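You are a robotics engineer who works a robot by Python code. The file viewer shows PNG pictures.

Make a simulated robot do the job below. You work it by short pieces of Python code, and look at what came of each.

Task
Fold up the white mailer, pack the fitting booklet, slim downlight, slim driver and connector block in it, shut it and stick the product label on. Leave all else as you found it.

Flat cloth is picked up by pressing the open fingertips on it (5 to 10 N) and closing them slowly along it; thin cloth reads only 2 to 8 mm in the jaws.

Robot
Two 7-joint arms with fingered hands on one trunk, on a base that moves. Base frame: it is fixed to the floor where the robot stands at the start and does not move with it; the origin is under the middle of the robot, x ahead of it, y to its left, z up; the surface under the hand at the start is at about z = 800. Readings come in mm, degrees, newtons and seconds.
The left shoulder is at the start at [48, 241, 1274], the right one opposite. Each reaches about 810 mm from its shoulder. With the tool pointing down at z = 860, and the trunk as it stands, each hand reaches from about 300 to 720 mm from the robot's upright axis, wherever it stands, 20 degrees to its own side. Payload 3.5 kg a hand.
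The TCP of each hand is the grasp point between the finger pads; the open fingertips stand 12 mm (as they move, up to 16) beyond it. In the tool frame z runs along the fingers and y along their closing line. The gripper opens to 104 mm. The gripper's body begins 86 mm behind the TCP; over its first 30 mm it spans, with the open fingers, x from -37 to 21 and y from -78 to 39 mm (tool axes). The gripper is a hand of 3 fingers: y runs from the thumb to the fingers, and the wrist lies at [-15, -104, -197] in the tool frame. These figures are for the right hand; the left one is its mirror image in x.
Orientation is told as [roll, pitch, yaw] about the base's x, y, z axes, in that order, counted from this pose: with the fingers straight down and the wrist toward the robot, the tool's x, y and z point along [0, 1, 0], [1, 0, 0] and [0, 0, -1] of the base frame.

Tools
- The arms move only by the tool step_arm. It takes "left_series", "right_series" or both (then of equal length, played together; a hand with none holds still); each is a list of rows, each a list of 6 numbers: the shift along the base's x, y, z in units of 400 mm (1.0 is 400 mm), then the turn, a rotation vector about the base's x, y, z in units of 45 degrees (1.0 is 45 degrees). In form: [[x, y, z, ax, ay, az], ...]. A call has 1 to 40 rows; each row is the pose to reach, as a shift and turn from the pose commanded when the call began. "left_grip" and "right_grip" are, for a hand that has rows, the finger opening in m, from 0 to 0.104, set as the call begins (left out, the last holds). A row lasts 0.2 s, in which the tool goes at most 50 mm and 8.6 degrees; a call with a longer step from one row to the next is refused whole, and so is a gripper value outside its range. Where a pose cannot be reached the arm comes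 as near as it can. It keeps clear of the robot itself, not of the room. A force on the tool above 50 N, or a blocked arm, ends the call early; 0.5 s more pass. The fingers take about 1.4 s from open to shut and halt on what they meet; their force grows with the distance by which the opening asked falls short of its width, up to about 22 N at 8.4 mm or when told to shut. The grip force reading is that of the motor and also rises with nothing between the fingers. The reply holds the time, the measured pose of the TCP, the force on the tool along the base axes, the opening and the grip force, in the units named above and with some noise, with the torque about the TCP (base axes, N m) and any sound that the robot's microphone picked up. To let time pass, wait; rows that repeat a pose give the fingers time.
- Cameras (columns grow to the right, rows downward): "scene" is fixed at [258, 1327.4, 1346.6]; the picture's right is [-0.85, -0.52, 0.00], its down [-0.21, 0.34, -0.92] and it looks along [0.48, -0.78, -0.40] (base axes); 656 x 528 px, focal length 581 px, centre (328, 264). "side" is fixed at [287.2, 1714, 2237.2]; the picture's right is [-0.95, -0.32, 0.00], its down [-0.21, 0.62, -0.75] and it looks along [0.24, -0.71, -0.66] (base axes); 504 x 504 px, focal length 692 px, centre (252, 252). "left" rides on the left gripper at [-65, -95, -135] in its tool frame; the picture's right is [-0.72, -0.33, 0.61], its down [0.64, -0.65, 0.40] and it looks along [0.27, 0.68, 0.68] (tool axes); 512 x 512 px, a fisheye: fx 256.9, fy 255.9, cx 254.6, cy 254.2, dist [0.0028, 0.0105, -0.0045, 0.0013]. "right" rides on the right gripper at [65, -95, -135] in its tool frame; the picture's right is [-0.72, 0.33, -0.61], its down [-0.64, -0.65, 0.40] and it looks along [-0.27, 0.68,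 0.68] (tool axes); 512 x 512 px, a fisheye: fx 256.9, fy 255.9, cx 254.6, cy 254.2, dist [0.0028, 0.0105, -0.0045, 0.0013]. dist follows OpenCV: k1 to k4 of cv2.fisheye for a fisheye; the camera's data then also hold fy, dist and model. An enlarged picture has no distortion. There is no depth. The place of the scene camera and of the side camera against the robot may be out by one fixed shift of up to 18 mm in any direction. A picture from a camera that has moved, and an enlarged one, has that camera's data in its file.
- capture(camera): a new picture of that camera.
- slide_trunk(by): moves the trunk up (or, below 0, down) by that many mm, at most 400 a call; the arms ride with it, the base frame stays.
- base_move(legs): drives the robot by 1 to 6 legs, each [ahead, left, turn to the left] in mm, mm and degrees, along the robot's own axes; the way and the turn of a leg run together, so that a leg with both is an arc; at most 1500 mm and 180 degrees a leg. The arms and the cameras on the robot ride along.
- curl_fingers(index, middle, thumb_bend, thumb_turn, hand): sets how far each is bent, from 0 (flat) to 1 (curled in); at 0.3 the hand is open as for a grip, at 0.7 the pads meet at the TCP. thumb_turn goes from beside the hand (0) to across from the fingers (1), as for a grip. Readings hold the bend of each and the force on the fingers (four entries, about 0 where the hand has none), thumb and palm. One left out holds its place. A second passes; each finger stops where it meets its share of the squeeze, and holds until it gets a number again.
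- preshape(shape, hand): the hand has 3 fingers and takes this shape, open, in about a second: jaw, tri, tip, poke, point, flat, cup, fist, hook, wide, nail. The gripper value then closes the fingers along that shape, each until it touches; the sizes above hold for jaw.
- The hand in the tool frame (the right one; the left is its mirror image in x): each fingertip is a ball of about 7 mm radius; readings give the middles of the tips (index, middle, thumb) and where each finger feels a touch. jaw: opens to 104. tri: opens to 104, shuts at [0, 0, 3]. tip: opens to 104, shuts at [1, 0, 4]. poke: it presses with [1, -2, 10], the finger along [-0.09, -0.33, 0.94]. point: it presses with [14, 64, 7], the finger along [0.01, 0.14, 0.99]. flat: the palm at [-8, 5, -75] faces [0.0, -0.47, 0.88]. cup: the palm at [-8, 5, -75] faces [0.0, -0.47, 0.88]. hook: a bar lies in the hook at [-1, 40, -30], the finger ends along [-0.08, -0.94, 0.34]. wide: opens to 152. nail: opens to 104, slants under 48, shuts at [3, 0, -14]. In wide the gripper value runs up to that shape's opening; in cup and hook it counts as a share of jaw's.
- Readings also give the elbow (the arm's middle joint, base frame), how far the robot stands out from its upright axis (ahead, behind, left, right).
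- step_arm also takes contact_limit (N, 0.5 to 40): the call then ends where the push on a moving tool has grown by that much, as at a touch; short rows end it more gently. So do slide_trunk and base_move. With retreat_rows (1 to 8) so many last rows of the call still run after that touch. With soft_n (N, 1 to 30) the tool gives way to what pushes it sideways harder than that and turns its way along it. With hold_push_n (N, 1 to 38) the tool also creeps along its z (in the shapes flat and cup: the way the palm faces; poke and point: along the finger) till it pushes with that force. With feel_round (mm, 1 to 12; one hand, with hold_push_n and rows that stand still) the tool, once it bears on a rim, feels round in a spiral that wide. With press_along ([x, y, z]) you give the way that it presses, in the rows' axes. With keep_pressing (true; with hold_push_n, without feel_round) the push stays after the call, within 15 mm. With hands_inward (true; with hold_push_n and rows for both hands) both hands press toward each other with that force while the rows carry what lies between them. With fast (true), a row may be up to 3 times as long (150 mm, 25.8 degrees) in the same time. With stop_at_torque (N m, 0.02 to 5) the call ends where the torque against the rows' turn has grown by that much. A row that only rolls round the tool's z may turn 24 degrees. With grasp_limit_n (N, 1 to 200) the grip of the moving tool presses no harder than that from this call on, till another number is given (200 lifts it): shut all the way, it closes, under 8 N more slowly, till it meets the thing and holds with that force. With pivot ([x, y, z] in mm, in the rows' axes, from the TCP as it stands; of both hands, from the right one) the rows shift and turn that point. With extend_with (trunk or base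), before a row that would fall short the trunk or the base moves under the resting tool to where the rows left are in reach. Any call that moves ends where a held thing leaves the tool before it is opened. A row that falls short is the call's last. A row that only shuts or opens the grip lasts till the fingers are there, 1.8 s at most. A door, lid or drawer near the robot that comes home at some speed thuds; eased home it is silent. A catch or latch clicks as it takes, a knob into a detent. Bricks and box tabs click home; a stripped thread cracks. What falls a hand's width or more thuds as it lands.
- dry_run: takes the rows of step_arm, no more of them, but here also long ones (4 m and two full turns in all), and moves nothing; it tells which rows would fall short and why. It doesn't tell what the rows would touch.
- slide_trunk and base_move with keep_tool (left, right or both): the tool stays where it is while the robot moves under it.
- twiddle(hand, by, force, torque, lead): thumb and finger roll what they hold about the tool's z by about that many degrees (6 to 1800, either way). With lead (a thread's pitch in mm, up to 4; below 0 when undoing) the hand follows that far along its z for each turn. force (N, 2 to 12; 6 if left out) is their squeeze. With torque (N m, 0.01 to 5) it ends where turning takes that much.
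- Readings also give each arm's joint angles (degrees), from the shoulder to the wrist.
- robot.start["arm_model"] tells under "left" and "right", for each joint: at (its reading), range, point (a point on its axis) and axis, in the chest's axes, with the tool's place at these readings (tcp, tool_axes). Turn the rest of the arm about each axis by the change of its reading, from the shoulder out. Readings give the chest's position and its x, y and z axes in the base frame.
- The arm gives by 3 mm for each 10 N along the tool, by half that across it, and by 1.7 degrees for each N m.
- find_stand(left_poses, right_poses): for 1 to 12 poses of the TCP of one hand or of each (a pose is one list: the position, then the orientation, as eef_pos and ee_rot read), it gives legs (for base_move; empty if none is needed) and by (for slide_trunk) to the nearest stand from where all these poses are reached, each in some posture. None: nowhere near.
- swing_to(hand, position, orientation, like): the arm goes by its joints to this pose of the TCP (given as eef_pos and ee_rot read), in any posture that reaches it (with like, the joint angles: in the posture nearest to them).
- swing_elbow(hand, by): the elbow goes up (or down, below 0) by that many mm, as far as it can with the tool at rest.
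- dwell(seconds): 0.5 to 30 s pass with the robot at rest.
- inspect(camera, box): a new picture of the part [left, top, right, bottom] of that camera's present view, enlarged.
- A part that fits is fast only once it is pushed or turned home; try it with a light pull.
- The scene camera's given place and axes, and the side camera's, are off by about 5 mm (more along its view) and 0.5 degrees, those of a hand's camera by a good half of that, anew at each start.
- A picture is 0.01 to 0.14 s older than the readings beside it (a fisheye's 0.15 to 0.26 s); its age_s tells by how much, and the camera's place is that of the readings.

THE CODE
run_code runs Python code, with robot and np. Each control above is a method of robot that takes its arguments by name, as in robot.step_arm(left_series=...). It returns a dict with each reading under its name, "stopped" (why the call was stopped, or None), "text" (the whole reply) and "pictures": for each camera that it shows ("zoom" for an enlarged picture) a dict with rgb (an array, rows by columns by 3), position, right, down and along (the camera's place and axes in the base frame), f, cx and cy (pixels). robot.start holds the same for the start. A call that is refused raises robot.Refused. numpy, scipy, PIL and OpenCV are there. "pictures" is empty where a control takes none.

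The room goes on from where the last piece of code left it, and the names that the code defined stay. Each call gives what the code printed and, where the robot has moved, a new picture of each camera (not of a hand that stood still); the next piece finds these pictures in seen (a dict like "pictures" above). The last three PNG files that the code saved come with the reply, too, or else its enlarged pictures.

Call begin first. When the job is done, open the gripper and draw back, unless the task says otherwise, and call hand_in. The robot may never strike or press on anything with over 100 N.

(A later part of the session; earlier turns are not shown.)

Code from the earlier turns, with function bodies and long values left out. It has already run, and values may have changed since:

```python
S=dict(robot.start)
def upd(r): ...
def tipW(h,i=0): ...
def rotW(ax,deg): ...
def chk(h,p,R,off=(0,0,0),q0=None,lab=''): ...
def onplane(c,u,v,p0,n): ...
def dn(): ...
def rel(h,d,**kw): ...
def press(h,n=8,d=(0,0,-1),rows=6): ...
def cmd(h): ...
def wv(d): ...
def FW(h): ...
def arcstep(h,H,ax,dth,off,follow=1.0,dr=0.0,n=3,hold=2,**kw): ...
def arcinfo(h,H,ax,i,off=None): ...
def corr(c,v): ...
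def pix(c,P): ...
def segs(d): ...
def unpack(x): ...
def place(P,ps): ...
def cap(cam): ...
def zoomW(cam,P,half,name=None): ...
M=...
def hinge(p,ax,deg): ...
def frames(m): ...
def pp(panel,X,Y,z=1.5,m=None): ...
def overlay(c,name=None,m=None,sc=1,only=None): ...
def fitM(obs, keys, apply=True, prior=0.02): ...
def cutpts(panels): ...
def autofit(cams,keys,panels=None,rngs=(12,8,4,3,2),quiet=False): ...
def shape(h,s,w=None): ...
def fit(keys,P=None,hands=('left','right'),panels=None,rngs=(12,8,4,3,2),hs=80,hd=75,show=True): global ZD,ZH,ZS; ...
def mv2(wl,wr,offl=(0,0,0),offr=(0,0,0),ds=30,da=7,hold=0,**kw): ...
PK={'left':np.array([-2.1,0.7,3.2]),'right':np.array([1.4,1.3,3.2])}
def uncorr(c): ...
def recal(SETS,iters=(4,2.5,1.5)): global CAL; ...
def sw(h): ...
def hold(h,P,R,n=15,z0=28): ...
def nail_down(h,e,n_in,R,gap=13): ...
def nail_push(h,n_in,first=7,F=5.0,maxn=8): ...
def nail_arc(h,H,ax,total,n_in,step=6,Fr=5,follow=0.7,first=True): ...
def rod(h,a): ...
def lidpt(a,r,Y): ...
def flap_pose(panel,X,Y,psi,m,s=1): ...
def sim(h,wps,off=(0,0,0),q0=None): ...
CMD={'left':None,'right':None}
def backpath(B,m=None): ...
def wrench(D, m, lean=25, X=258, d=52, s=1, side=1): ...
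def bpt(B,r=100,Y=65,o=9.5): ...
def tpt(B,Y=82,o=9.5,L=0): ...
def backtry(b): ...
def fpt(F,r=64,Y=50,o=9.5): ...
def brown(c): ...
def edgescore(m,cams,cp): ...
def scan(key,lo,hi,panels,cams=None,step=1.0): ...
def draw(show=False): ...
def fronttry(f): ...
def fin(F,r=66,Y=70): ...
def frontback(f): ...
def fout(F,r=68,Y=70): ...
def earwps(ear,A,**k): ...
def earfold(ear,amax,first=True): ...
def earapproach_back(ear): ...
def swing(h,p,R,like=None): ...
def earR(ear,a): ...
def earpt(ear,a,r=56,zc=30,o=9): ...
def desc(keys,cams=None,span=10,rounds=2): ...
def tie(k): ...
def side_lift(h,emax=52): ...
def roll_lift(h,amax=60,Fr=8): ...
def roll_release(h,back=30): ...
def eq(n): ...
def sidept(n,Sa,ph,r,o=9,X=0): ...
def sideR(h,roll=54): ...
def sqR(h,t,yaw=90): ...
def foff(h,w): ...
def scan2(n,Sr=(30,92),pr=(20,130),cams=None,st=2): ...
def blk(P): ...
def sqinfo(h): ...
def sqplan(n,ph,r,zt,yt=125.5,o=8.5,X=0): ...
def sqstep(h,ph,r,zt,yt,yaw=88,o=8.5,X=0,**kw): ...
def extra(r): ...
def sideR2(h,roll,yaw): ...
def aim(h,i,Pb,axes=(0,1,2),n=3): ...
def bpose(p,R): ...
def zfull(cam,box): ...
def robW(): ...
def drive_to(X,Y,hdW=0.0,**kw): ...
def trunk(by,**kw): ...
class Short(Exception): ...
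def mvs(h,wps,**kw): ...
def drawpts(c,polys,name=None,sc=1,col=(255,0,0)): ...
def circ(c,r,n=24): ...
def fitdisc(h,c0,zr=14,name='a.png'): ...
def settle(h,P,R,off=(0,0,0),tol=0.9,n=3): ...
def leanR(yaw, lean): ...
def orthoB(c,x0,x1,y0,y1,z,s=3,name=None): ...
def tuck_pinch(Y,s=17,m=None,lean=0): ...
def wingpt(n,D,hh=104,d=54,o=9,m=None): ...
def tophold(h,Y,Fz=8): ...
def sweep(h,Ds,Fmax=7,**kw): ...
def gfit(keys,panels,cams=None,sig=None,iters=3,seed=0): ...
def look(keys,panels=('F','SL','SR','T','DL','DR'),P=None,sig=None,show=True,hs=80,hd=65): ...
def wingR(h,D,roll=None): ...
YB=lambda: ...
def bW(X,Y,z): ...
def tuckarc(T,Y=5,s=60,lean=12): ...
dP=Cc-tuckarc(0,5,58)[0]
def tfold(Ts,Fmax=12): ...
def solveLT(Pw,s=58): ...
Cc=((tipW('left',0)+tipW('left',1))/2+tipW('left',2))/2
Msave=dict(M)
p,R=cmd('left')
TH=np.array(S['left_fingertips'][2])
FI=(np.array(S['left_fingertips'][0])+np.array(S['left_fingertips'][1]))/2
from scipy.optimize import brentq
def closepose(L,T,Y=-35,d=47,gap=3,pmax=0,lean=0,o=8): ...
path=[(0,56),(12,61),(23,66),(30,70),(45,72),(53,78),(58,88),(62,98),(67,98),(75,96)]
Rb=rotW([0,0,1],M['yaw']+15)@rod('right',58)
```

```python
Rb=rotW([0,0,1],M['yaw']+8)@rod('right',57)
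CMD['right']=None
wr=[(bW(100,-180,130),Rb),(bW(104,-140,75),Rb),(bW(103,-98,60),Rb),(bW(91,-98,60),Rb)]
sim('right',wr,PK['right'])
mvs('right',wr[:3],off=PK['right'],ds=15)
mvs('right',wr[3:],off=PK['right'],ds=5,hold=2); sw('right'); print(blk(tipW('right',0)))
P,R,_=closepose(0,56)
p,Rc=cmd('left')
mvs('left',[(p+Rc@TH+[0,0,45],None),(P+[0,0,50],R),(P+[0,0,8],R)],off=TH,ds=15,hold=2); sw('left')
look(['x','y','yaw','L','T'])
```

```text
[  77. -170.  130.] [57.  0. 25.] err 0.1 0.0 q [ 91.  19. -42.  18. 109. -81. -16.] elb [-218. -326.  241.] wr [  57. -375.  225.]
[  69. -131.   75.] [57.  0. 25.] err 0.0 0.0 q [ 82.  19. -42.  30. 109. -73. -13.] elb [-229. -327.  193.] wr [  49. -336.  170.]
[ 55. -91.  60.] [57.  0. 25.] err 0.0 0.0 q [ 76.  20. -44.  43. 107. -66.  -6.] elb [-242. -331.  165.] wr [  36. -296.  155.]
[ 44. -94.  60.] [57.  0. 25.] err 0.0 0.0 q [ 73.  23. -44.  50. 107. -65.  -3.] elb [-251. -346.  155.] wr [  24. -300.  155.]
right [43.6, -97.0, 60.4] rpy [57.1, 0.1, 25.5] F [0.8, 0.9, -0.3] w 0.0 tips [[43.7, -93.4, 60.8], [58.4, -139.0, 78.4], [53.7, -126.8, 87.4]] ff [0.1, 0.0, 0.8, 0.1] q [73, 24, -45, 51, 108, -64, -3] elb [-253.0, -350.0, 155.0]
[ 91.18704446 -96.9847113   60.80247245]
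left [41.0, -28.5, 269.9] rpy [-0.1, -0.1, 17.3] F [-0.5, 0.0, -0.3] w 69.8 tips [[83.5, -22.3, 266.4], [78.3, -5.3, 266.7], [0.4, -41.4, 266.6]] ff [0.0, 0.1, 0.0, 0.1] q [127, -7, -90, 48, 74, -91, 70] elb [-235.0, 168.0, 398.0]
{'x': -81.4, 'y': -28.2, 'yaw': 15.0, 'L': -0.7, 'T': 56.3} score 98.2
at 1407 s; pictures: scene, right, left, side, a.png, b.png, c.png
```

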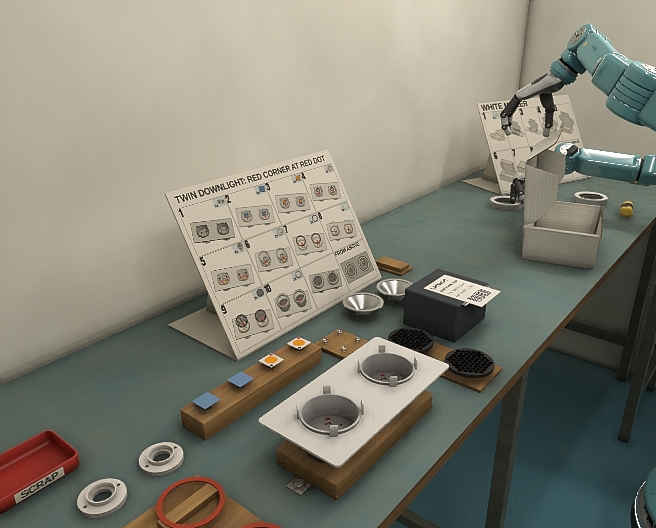

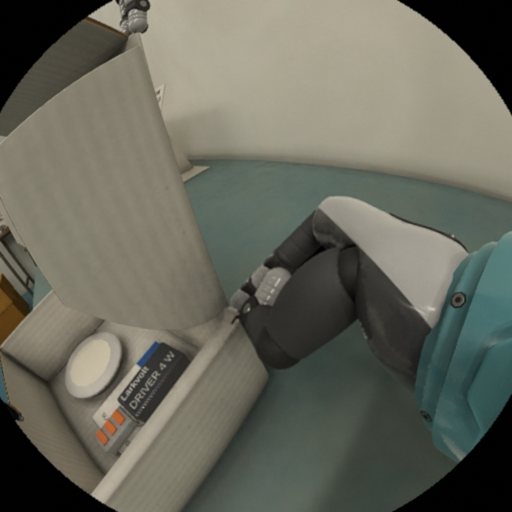

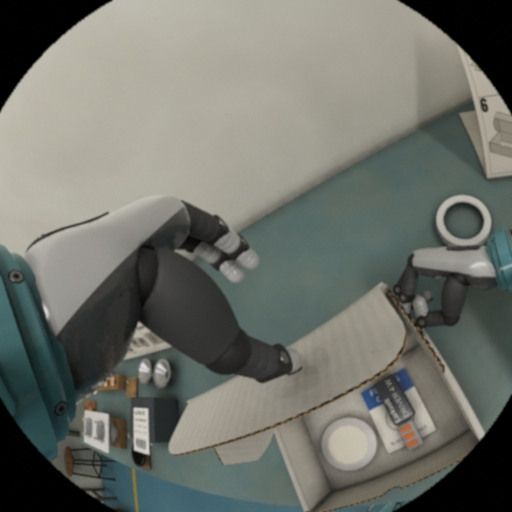

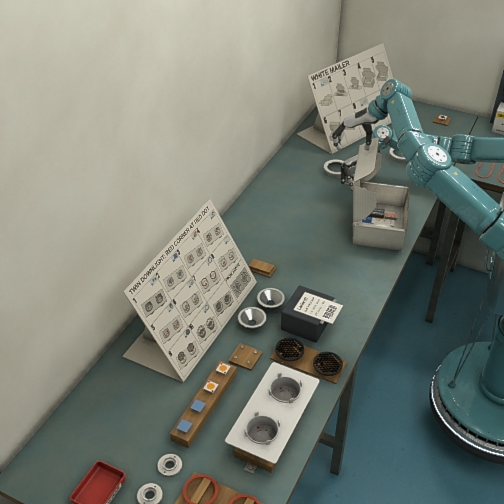

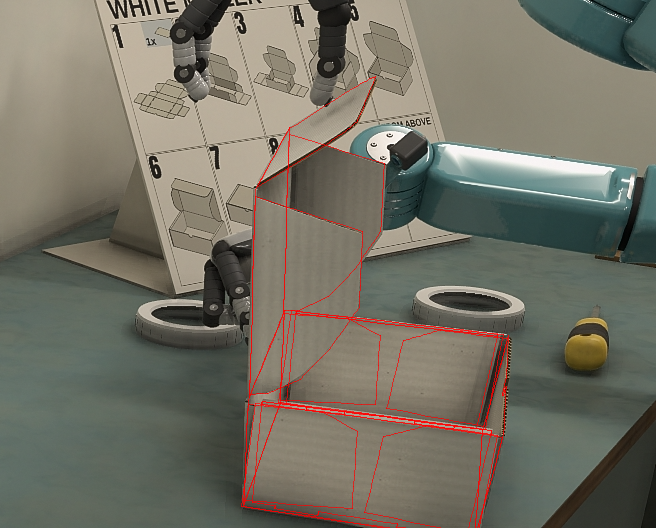

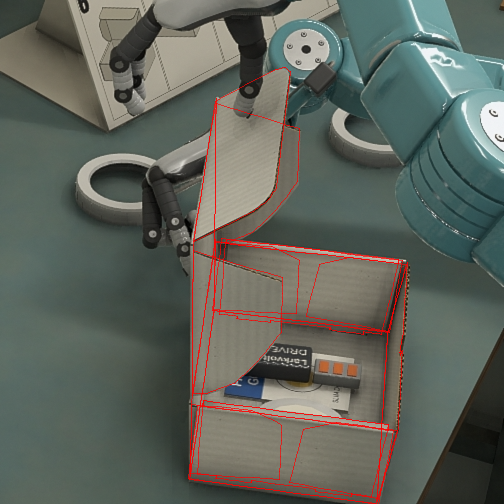

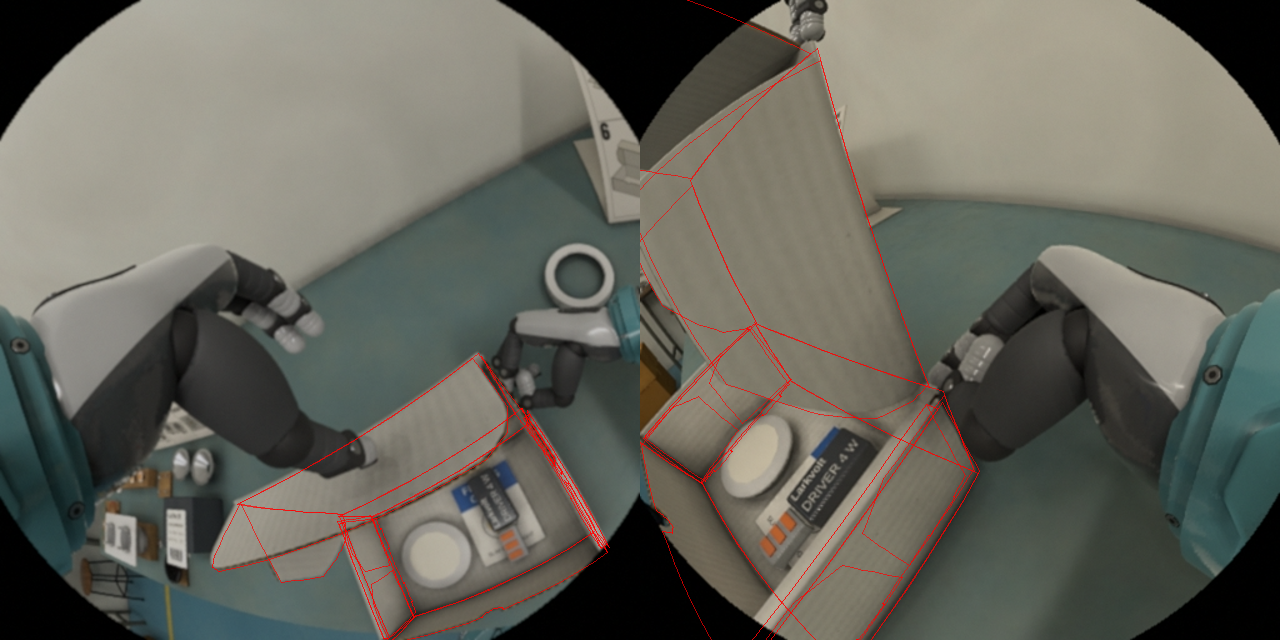

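```python
print([blk(tipW('right',i)).round(1) for i in range(3)], S.get('right_finger touches'), [k for k in S if 'right' in k])
for k in S:
    if 'right' in k and ('touch' in k or 'finger' in k): print(k,S[k])
z1=zoomW('left',bW(85,-118,75),45,'a.png')
z2=zoomW('right',bW(85,-118,75),70,'b.png')
```

```text
[array([104.2, -95.2,  61.1]), array([ 106.3, -143.1,   78.7]), array([ 105. , -130.1,   87.6])] None ['right_eef_pos', 'right_ee_rot', 'right_ft_force', 'right_wrist_torque', 'right_grip_width', 'right_gripper_force', 'right_shape', 'right_bend', 'right_finger forces', 'right_fingertips', 'right_joint angles', 'right_elbow', 'right_mean force', "right joints allow a turn about the tool's z of", 'right_touch', 'stopped in row 6 (right hand)', 'right_still pressing with', 'stopped in row 7 (right hand)', 'stopped in row 8 (right hand)', 'stopped in row 11 (right hand)', 'stopped in row 5 (right hand)', 'stopped in row 4 (right hand)', 'stopped in row 1 (right hand)', 'stopped in row 9 (right hand)', 'right hand out of reach, approached as far as the arm can']
right_finger forces [0.1, 0.0, 0.0, 0.1, 0.0, 0.0]
right_fingertips [[2.1, 1.6, 2.5], [-8.9, -4.8, -46.9], [5.7, -3.8, -40.8]]
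right_touch [None, None, [6.5, -26.0, -21.3]]
at 1407 s; pictures: a.png, b.png
```

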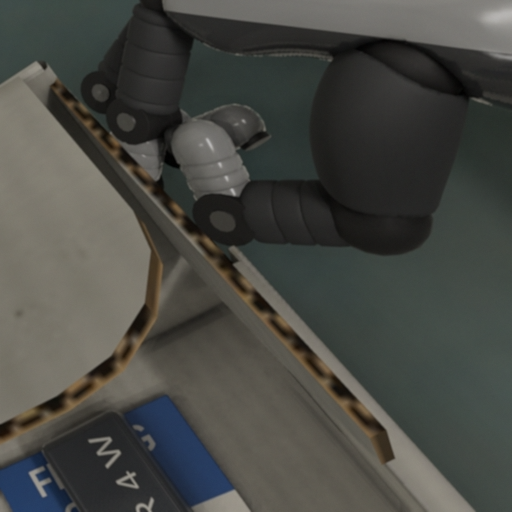

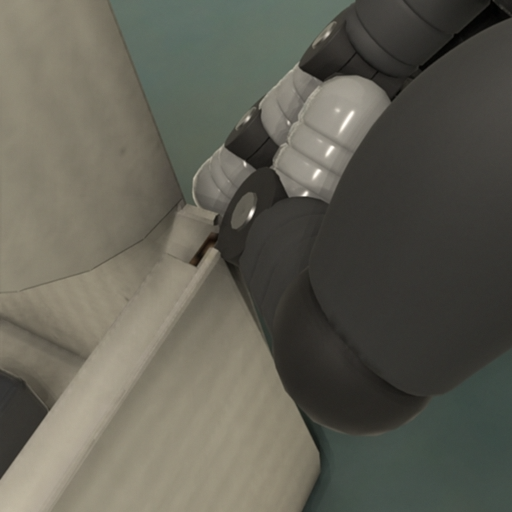

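```python
print(S['right_bend'])
Rb=rotW([0,0,1],M['yaw']+10)@rod('right',57)
mvs('right',[(bW(110,-125,66),None),(bW(108,-165,85),Rb)],off=PK['right'],ds=10)
upd(robot.curl_fingers(thumb_turn=0.0,thumb_bend=0.35,hand='right')); upd(robot.dwell(seconds=0.7))
print(S['right_bend'],S['right_fingertips']); CMD['right']=None
print([blk(tipW('right',i)).round(1) for i in range(3)])
z1=zoomW('left',tipW('right',1),70,'a.png')
```

```text
[0.71, 0.93, 1.0, 1.0]
[0.71, 0.93, 0.49, 0.72] [[2.1, 1.6, 2.5], [-8.9, -4.8, -46.9], [45.2, -40.0, -5.0]]
[array([ 107.2, -165.2,   85. ]), array([ 109. , -213.1,  102.5]), array([  63.2, -155.7,  125.2])]
at 1411 s; pictures: scene, right, side, a.png
```

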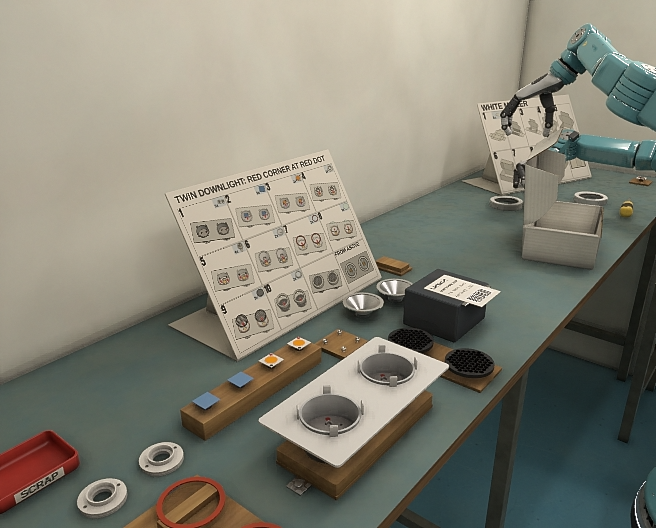

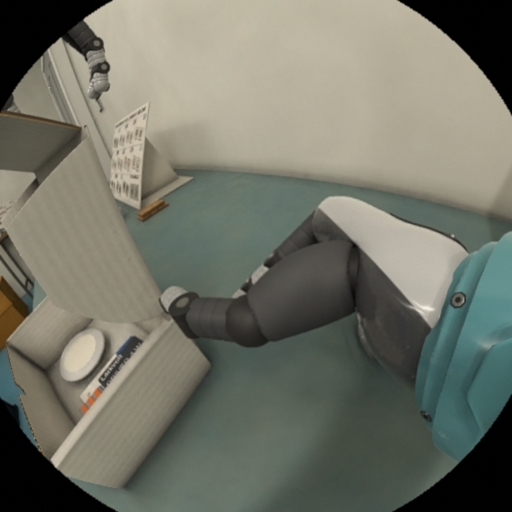

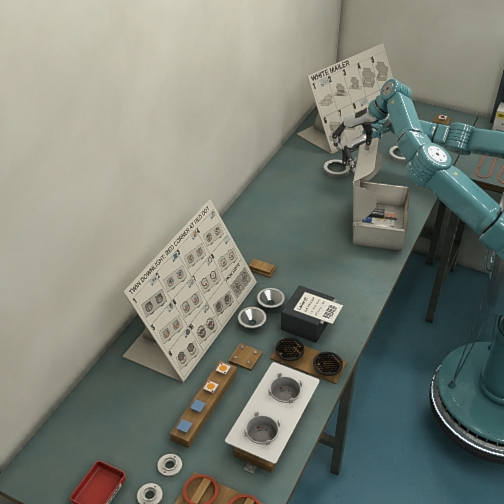

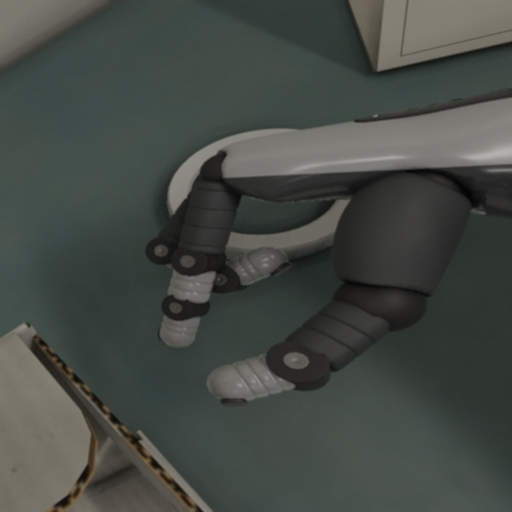

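```python
for k in range(2):
    upd(robot.curl_fingers(thumb_turn=0.0,thumb_bend=0.6,hand='right'))
    print(S['right_bend'],S['right_fingertips'],S['right_finger forces'])
CMD['right']=None
print([blk(tipW('right',i)).round(1) for i in range(3)])
z1=zoomW('left',tipW('right',1),70,'a.png')
```

```text
[0.71, 0.93, 0.46, 0.59] [[2.1, 1.6, 2.5], [-8.9, -4.8, -46.9], [60.9, -19.0, -14.3]] [0.1, 0.0, 0.0, 0.0, 0.1, 0.0]
[0.71, 0.93, 0.44, 0.53] [[2.1, 1.6, 2.5], [-8.9, -4.8, -46.9], [67.1, -18.4, -17.3]] [0.1, 0.0, 0.0, 0.1, 0.1, 0.1]
[array([ 107.2, -165.2,   85. ]), array([ 109. , -213.1,  102.5]), array([  84.1, -150.4,  150.3])]
at 1413 s; pictures: scene, right, side, a.png
```

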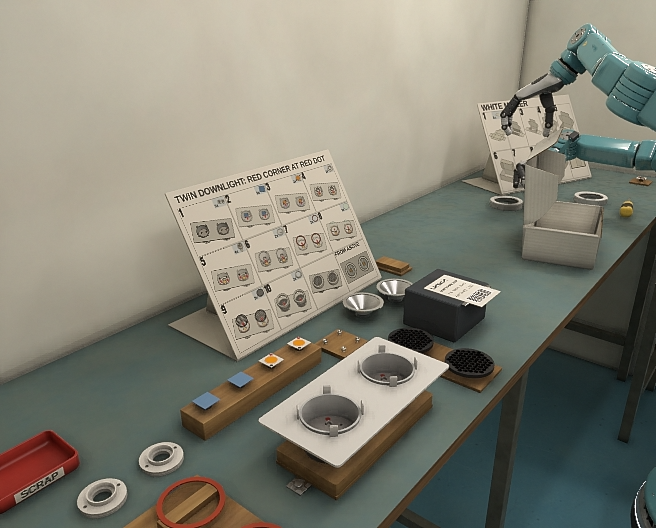

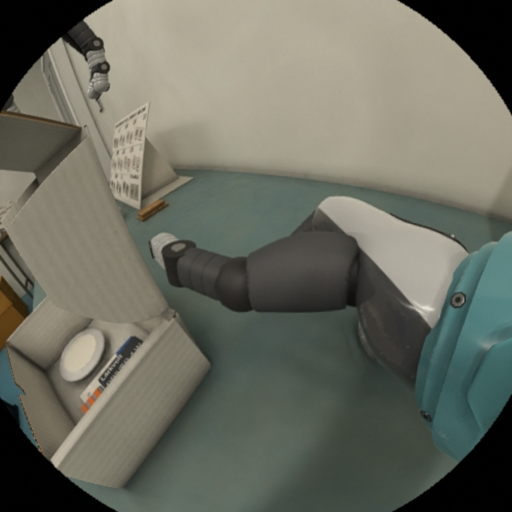

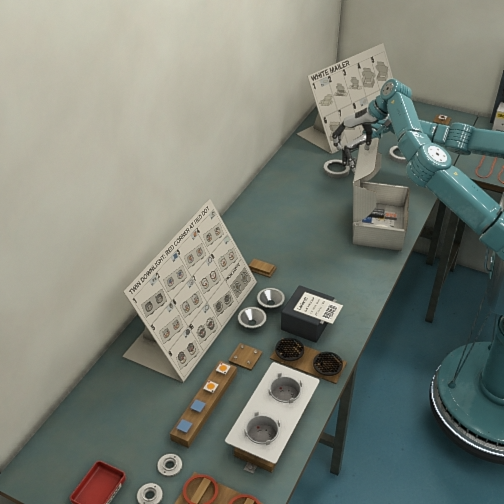

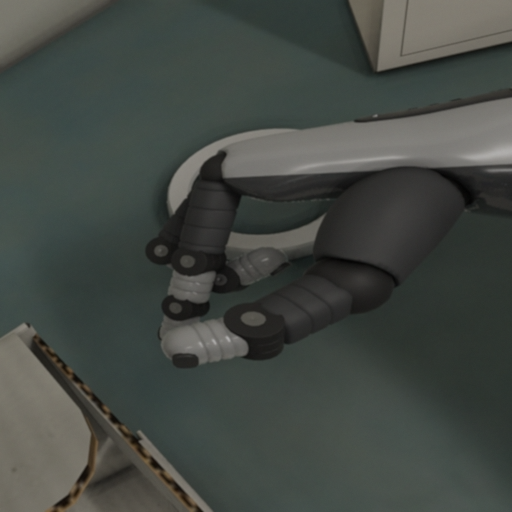

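```python
for k in range(3):
    r=upd(robot.curl_fingers(thumb_turn=0.0,thumb_bend=0.9,hand='right'))
    print(S['right_bend'],S['right_fingertips'],S['right_finger forces'])
print(extra(r))
CMD['right']=None
print([blk(tipW('right',i)).round(1) for i in range(3)])
z1=zoomW('left',tipW('right',1),70,'a.png')
```

```text
[0.71, 0.93, 0.94, 0.26] [[2.1, 1.6, 2.5], [-8.9, -4.8, -46.9], [55.8, 27.6, -33.5]] [0.1, 0.0, 0.0, 0.0, 0.0, 0.0]
[0.71, 0.93, 0.92, 0.08] [[2.1, 1.6, 2.5], [-8.9, -4.8, -46.9], [59.0, 36.7, -52.2]] [0.1, 0.0, 0.0, 0.1, 0.0, 0.1]
[0.71, 0.93, 0.94, 0.08] [[2.4, 0.1, 2.7], [-8.9, -4.8, -46.9], [57.9, 38.9, -53.6]] [0.1, 0.0, 0.1, 0.0, 0.0, 0.0]
[]
[array([ 105.6, -165.2,   85.2]), array([ 109. , -213.1,  102.5]), array([ 146.7, -175.5,  162.4])]
at 1417 s; pictures: scene, right, side, a.png
```

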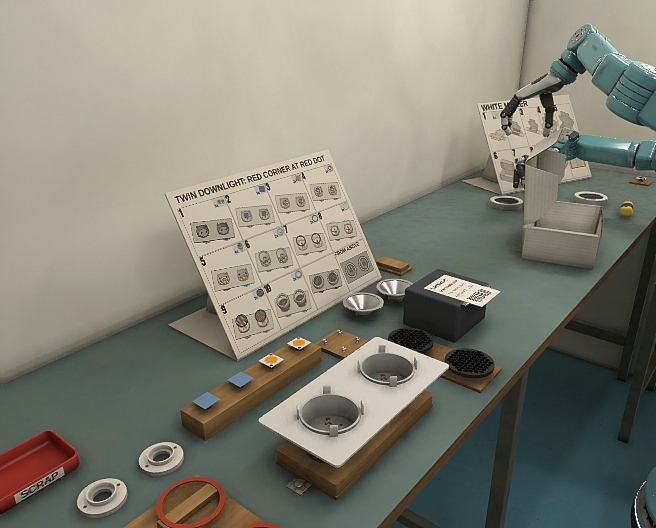

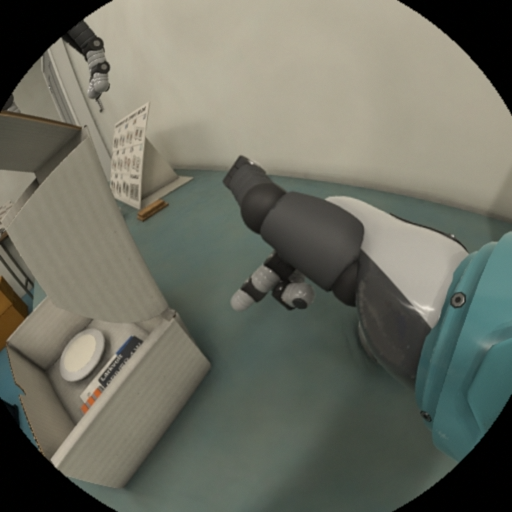

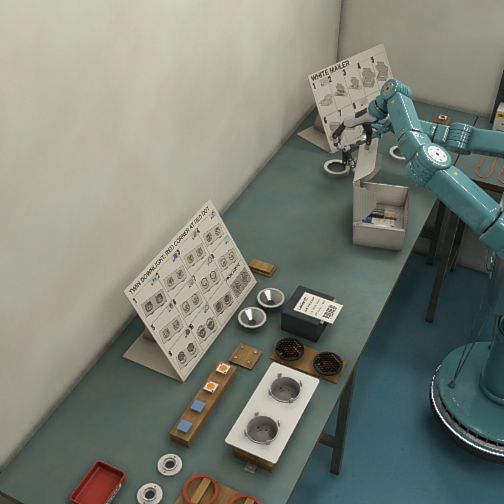

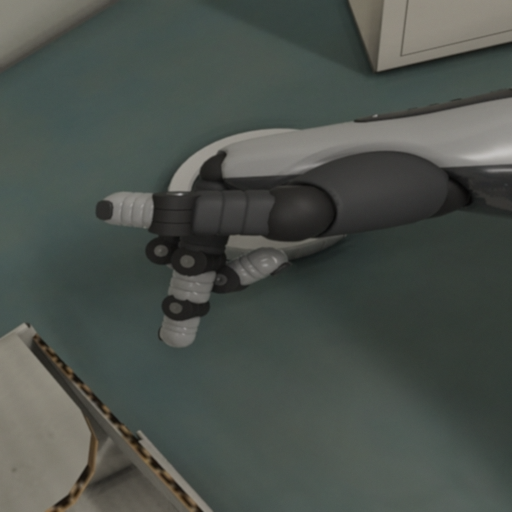

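```python
IX=np.array(S['right_fingertips'][0])
look(['x','y','yaw'],show=False)
mvs('right',[(bW(104,-130,62),Rb),(bW(100,-92,60),Rb)],off=IX,ds=10)
mvs('right',[(bW(91,-92,60),Rb)],off=IX,ds=4,hold=2); print(blk(tipW('right',0)).round(1),S['right_finger forces'])
Fb=lambda h: (frames(M)['floor'][:3,:3].T@FW(h)).round(1)
def cstep(path,Fmax=12,**kw):
    for L,T in path:
        P,R,pit=closepose(L,T,**kw)
        mvs('left',[(P,R)],off=TH,ds=6,da=4,hold=2)
        print((L,T),'pit',round(pit),'FL',Fb('left'),[S['left_finger forces'][i] for i in(0,1,4)],'FR',Fb('right'),S['right_finger forces'][0],'th',(blk(tipW('left',2))-blk(P)).round(1),'ix',blk(tipW('right',0)).round(1))
        if np.linalg.norm(FW('left'))>Fmax: raise Short('force')
P,R,_=closepose(0,56)
mvs('left',[(P+[0,0,8],R)],off=TH,ds=6,hold=1)
try: cstep([(0,56),(6,59),(12,61),(18,64),(24,67),(31,70)])
except Short as e: print(e)
M.update(L=30,T=70)
look(['x','y','yaw','L','T'],sig=1.3,P=bW(10,0,120))
```

```text
{'x': -81.5, 'y': -28.0, 'yaw': 14.9} score 94.3
[ 91.3 -92.3  61.1] [0.0, 0.0, 0.0, 0.0, 0.0, 0.0]
(0, 56) pit 0 FL [ 0.5 -0.5  0. ] [0.0, 0.0, 0.4] FR [ 0.   1.6 -0.5] 0.0 th [ 0.3  0.2 -0.7] ix [ 91.2 -92.4  61.1]
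(6, 59) pit 0 FL [ 0.2 -0.1  1.1] [0.0, 0.0, 1.2] FR [-0.2 -0.4  0.3] 0.0 th [ 0.2  0.7 -1.6] ix [ 91.1 -92.3  61.1]
(12, 61) pit 0 FL [ 0.5 -0.9  0.9] [0.0, 0.0, 0.9] FR [ 0.3 -0.1  0.1] 0.0 th [-0.1 -0.2 -1.1] ix [ 91.2 -92.3  61.1]
(18, 64) pit 0 FL [ 1.6 -0.7  1.5] [0.0, 0.0, 1.6] FR [ 0.1 -0.1 -1.1] 0.0 th [-1.   1.6 -0.5] ix [ 91.2 -92.3  61.1]
(24, 67) pit 0 FL [1.  0.6 2.2] [0.0, 0.1, 2.1] FR [ 0.3 -0.   1.2] 0.1 th [-0.1  0.7  0.7] ix [ 91.2 -92.2  61.2]
(31, 70) pit 0 FL [0.1 0.6 2.1] [0.1, 0.1, 2.2] FR [ 0.3  0.6 -0.1] 0.1 th [-1.6 -0.  -0.2] ix [ 91.1 -92.2  61.2]
{'x': -82.6, 'y': -24.5, 'yaw': 14.9, 'L': 27.8, 'T': 77.9} score 65.6
at 1430 s; pictures: scene, right, left, side, a.png, b.png, c.png
```

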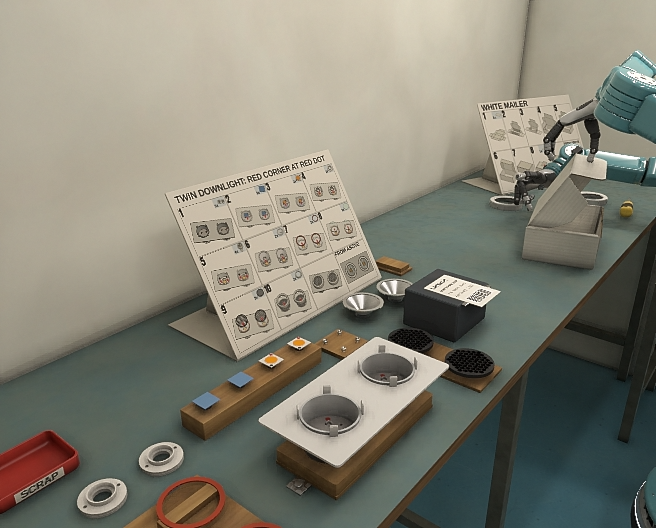

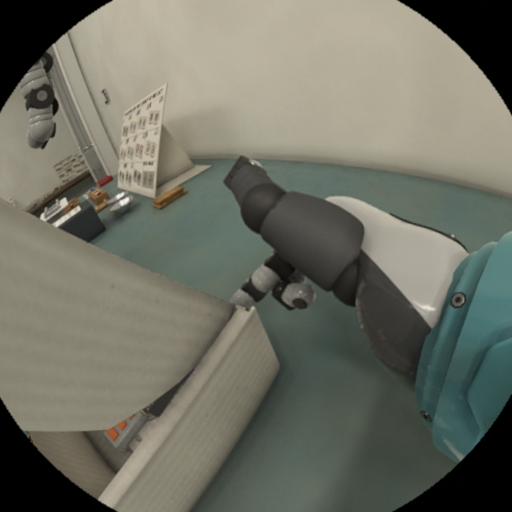

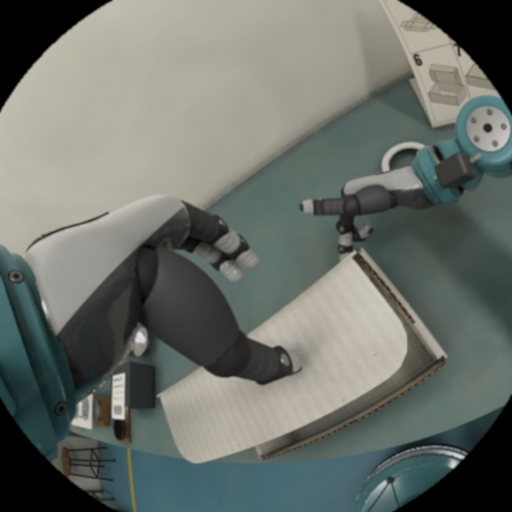

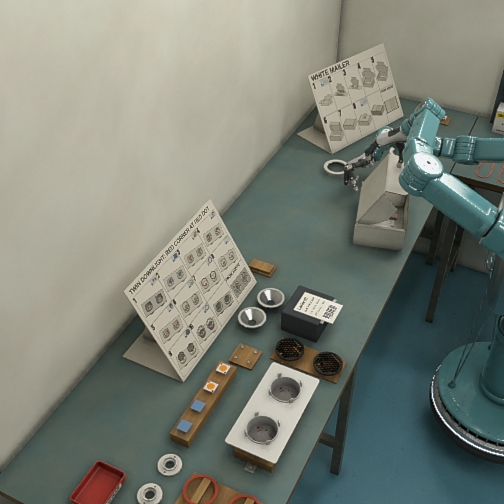

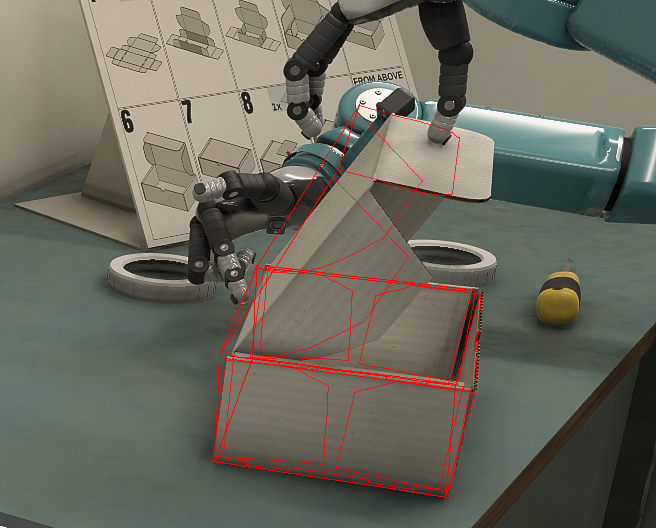

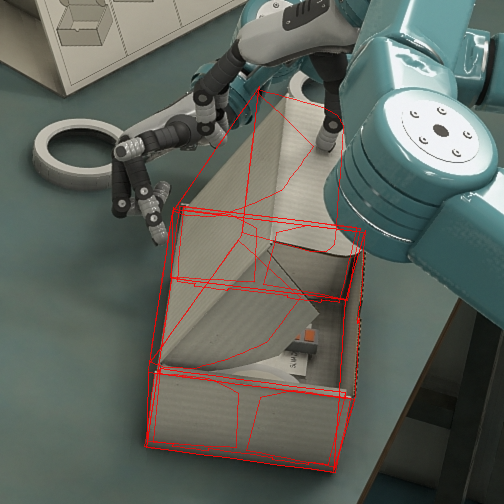

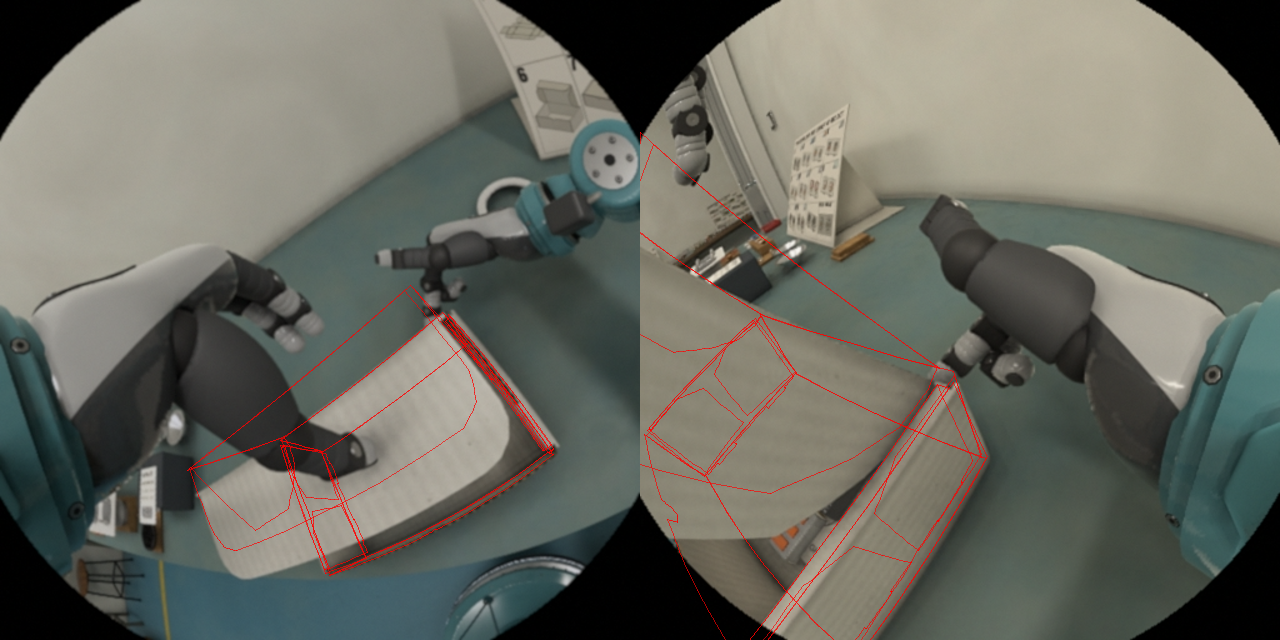

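```python
M.update(x=-81.5,y=-28.0,yaw=14.9,B=90,L=33,T=64)
gfit(['B','L','T'],['T','DL','DR'],sig=2.0)
gfit(['x','y','yaw','B','F','L','T'],['F','SL','SR','T','DL','DR'],sig=0.7); draw(True)
def inT(P,panel='T'):
    T=frames(M)[panel]; return (T[:3,:3].T@(np.asarray(P)-T[:3,3])).round(1)
print(inT(tipW('left',2)))
```

```text
{'B': 91.1, 'L': 30.9, 'T': 60.6} score 24.7
{'x': -80.9, 'y': -27.9, 'yaw': 14.6, 'B': 91.4, 'F': 85.8, 'L': 30.7, 'T': 60.1} score 70.5
[328.4 -35.3 -10.1]
at 1430 s; pictures: a.png, b.png, c.png
```

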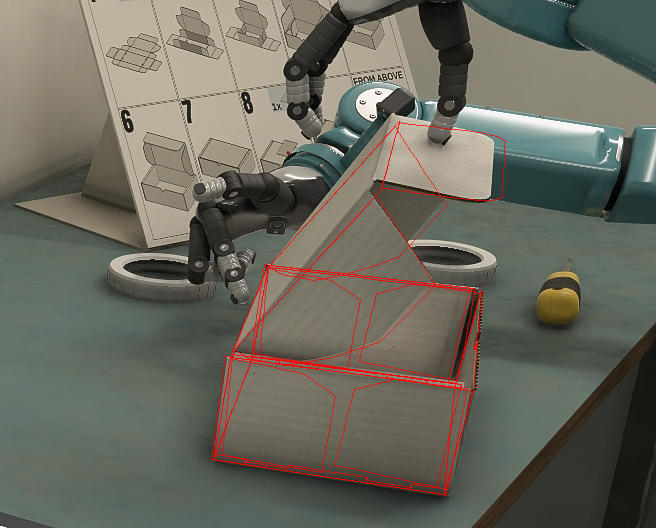

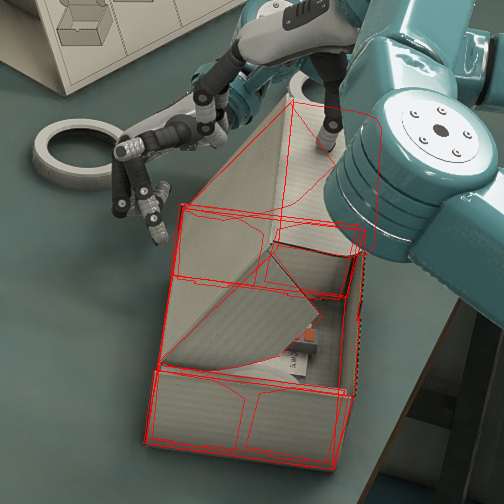

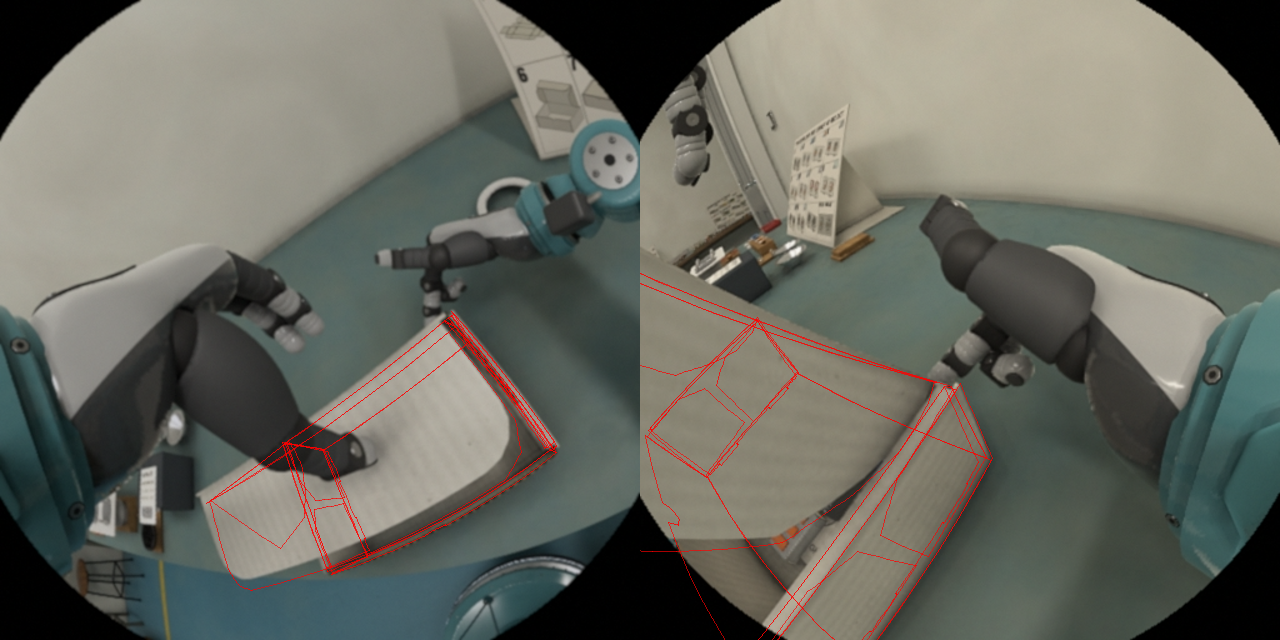

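```python
M.update(x=-81.3,y=-28.0,yaw=15.2,B=91,L=29,T=62)
print(inT(tipW('left',2)), S.get('left_touch'))
p,R=cmd('left'); t=p+R@TH
Rn=rotW(YB(),18)@rotW([0,0,1],M['yaw'])@rod('left',0)
chk('left',t,Rn,TH)
mvs('left',[(t,Rn)],off=TH,ds=8,da=4,hold=1); print(Fb('left'),S['left_finger forces'],S.get('left_touch'))
P,R,pit=closepose(28,62,d=53,pmax=18); print(pit,blk(P),blk(t))
mvs('left',[(P,R)],off=TH,ds=5,hold=2); print(Fb('left'),S['left_finger forces'],S.get('left_touch'))
look(['x','y','yaw','B','L','T'],sig=1.3,P=bW(10,0,120))
print(inT(tipW('left',2)))
```

```text
[333.7 -34.9  -7.4] [None, None, [-3.4, -46.9, 10.6]]
 left err 0.0 0.0 q [119.  -2. -84.  67.  83. -99.  83.] elbow [-217.  194.  365.] wrist [-102.  -54.  424.]
[0.2 1.1 1.1] [0.0, 0.0, 0.1, 0.1, 1.4, 0.0] [None, None, [-0.5, -39.7, 9.1]]
18 [-49.96333945 -35.         215.33099073] [-29.8315491  -34.80794993 214.56848759]
[ 0.2 -0.2  0. ] [0.1, 0.0, 0.0, 0.1, 0.8, 0.1] [None, None, [0.3, -40.5, 10.3]]
{'x': -81.0, 'y': -27.3, 'yaw': 14.7, 'B': 91.4, 'L': 27.8, 'T': 62.6} score 54.3
[352.1 -36.6  -9.3]
at 1434 s; pictures: scene, left, side, a.png, b.png, c.png
```

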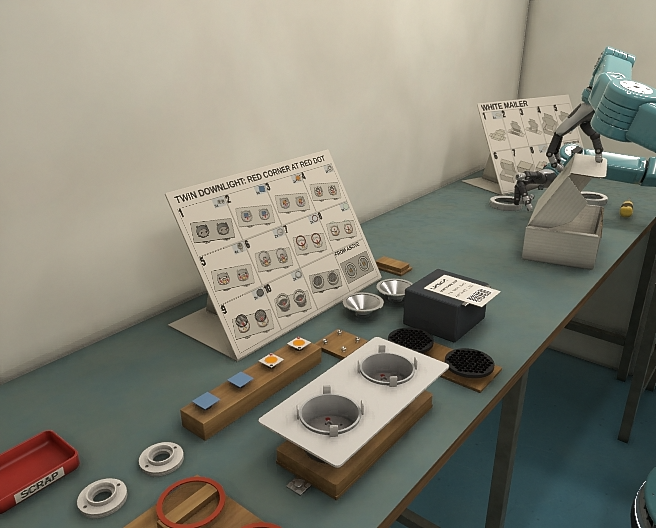

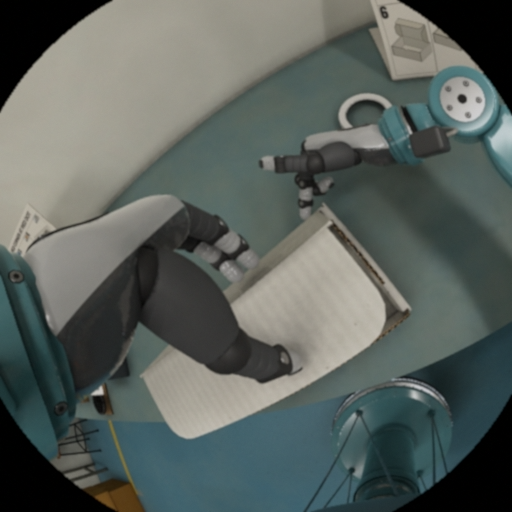

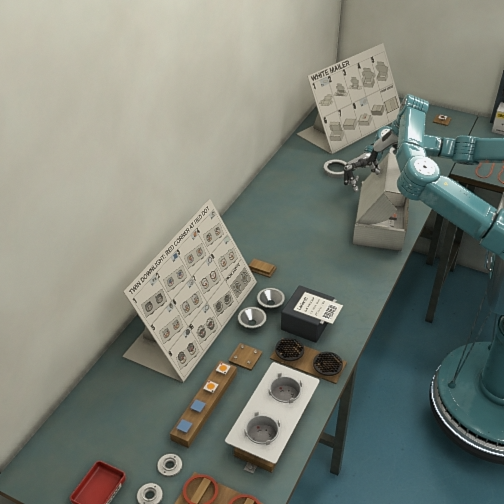

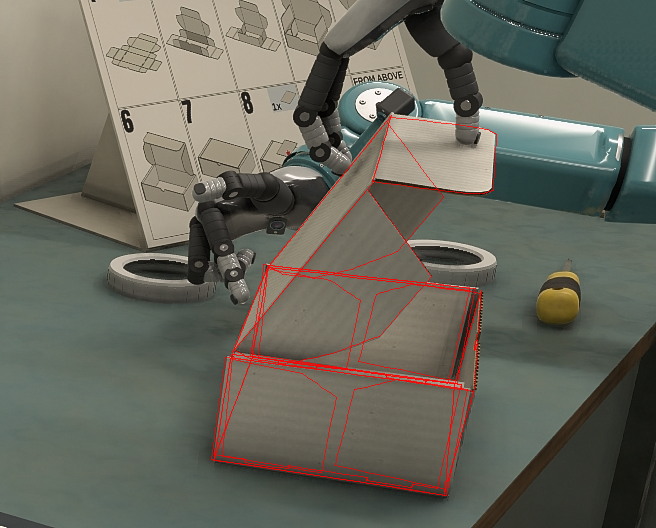

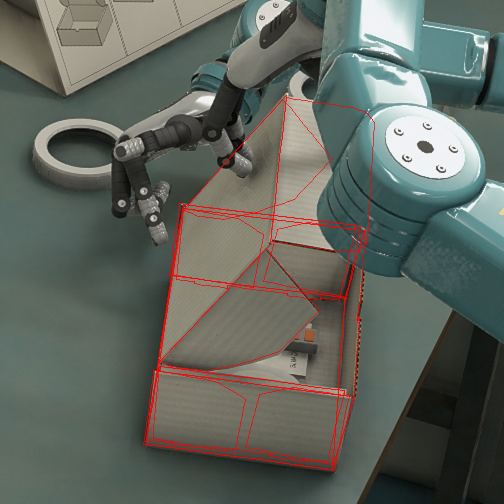

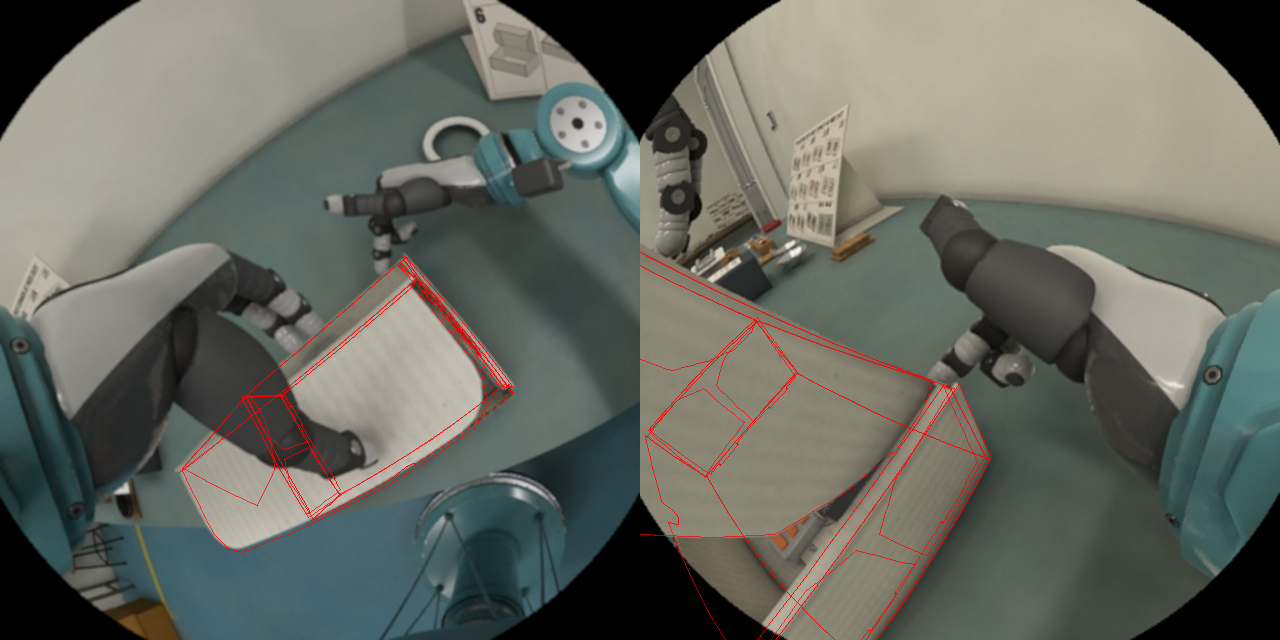

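```python
try: cstep([(29,67),(31,72),(33,77),(36,82),(39,87),(42,91)],d=52,pmax=18,gap=6)
except Short as e: print(e)
print(S.get('left_touch'))
M.update(L=42,T=88)
upd(robot.dwell(seconds=0.5)); fit([],P=bW(-10,0,100),hs=70,hd=60,show=False)
gfit(['B','L','T'],['T','DL','DR'],sig=2.2)
gfit(['x','y','yaw','B','F','L','T'],['F','SL','SR','T','DL','DR'],sig=0.7); draw(True)
print(inT(tipW('left',2)))
```

```text
(29, 67) pit 16 FL [ 0.1 -1.3  1.1] [0.0, 0.0, 1.6] FR [ 0.3 -0.2 -0.7] 0.1 th [-1.3 -1.4  0.8] ix [ 90.6 -92.6  61.4]
(31, 72) pit 12 FL [ 0.4 -0.9  2.8] [0.0, 0.0, 1.8] FR [-0.7 -0.2  0.6] 0.0 th [-1.7  1.4 -1.4] ix [ 90.6 -92.8  61.3]
(33, 77) pit 8 FL [-0.3 -0.5  2.5] [0.0, 0.1, 2.4] FR [-0.3  0.8  0.1] 0.1 th [-0.4  0.1 -0.3] ix [ 90.5 -92.7  61.4]
(36, 82) pit 3 FL [-1.  -0.7  1.6] [0.0, 0.0, 2.2] FR [-0.7  0.2 -0.8] 0.0 th [0.2 0.9 1.5] ix [ 90.4 -92.8  61.4]
(39, 87) pit -1 FL [-1.8 -1.5  1.6] [0.0, 0.0, 3.0] FR [-0.2 -0.8 -0.2] 0.0 th [-4.3  0.8  1. ] ix [ 90.3 -92.8  60.7]
(42, 91) pit -5 FL [-0.8 -0.8  1.1] [0.0, 0.0, 2.0] FR [ 0.3 -0.9 -0.5] 0.1 th [ 0.9 -0.2  0.1] ix [ 91.2 -92.7  60.5]
[None, None, [-0.2, -38.0, 7.2]]
{'B': 90.2, 'L': 59.7, 'T': 102.3} score 36.5
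{'x': -73.6, 'y': -27.3, 'yaw': 15.7, 'B': 91.2, 'F': 86.3, 'L': 60.9, 'T': 97.6} score 68.1
[301.4 -32.  -20.6]
at 1440 s; pictures: scene, left, side, a.png, b.png, c.png
```

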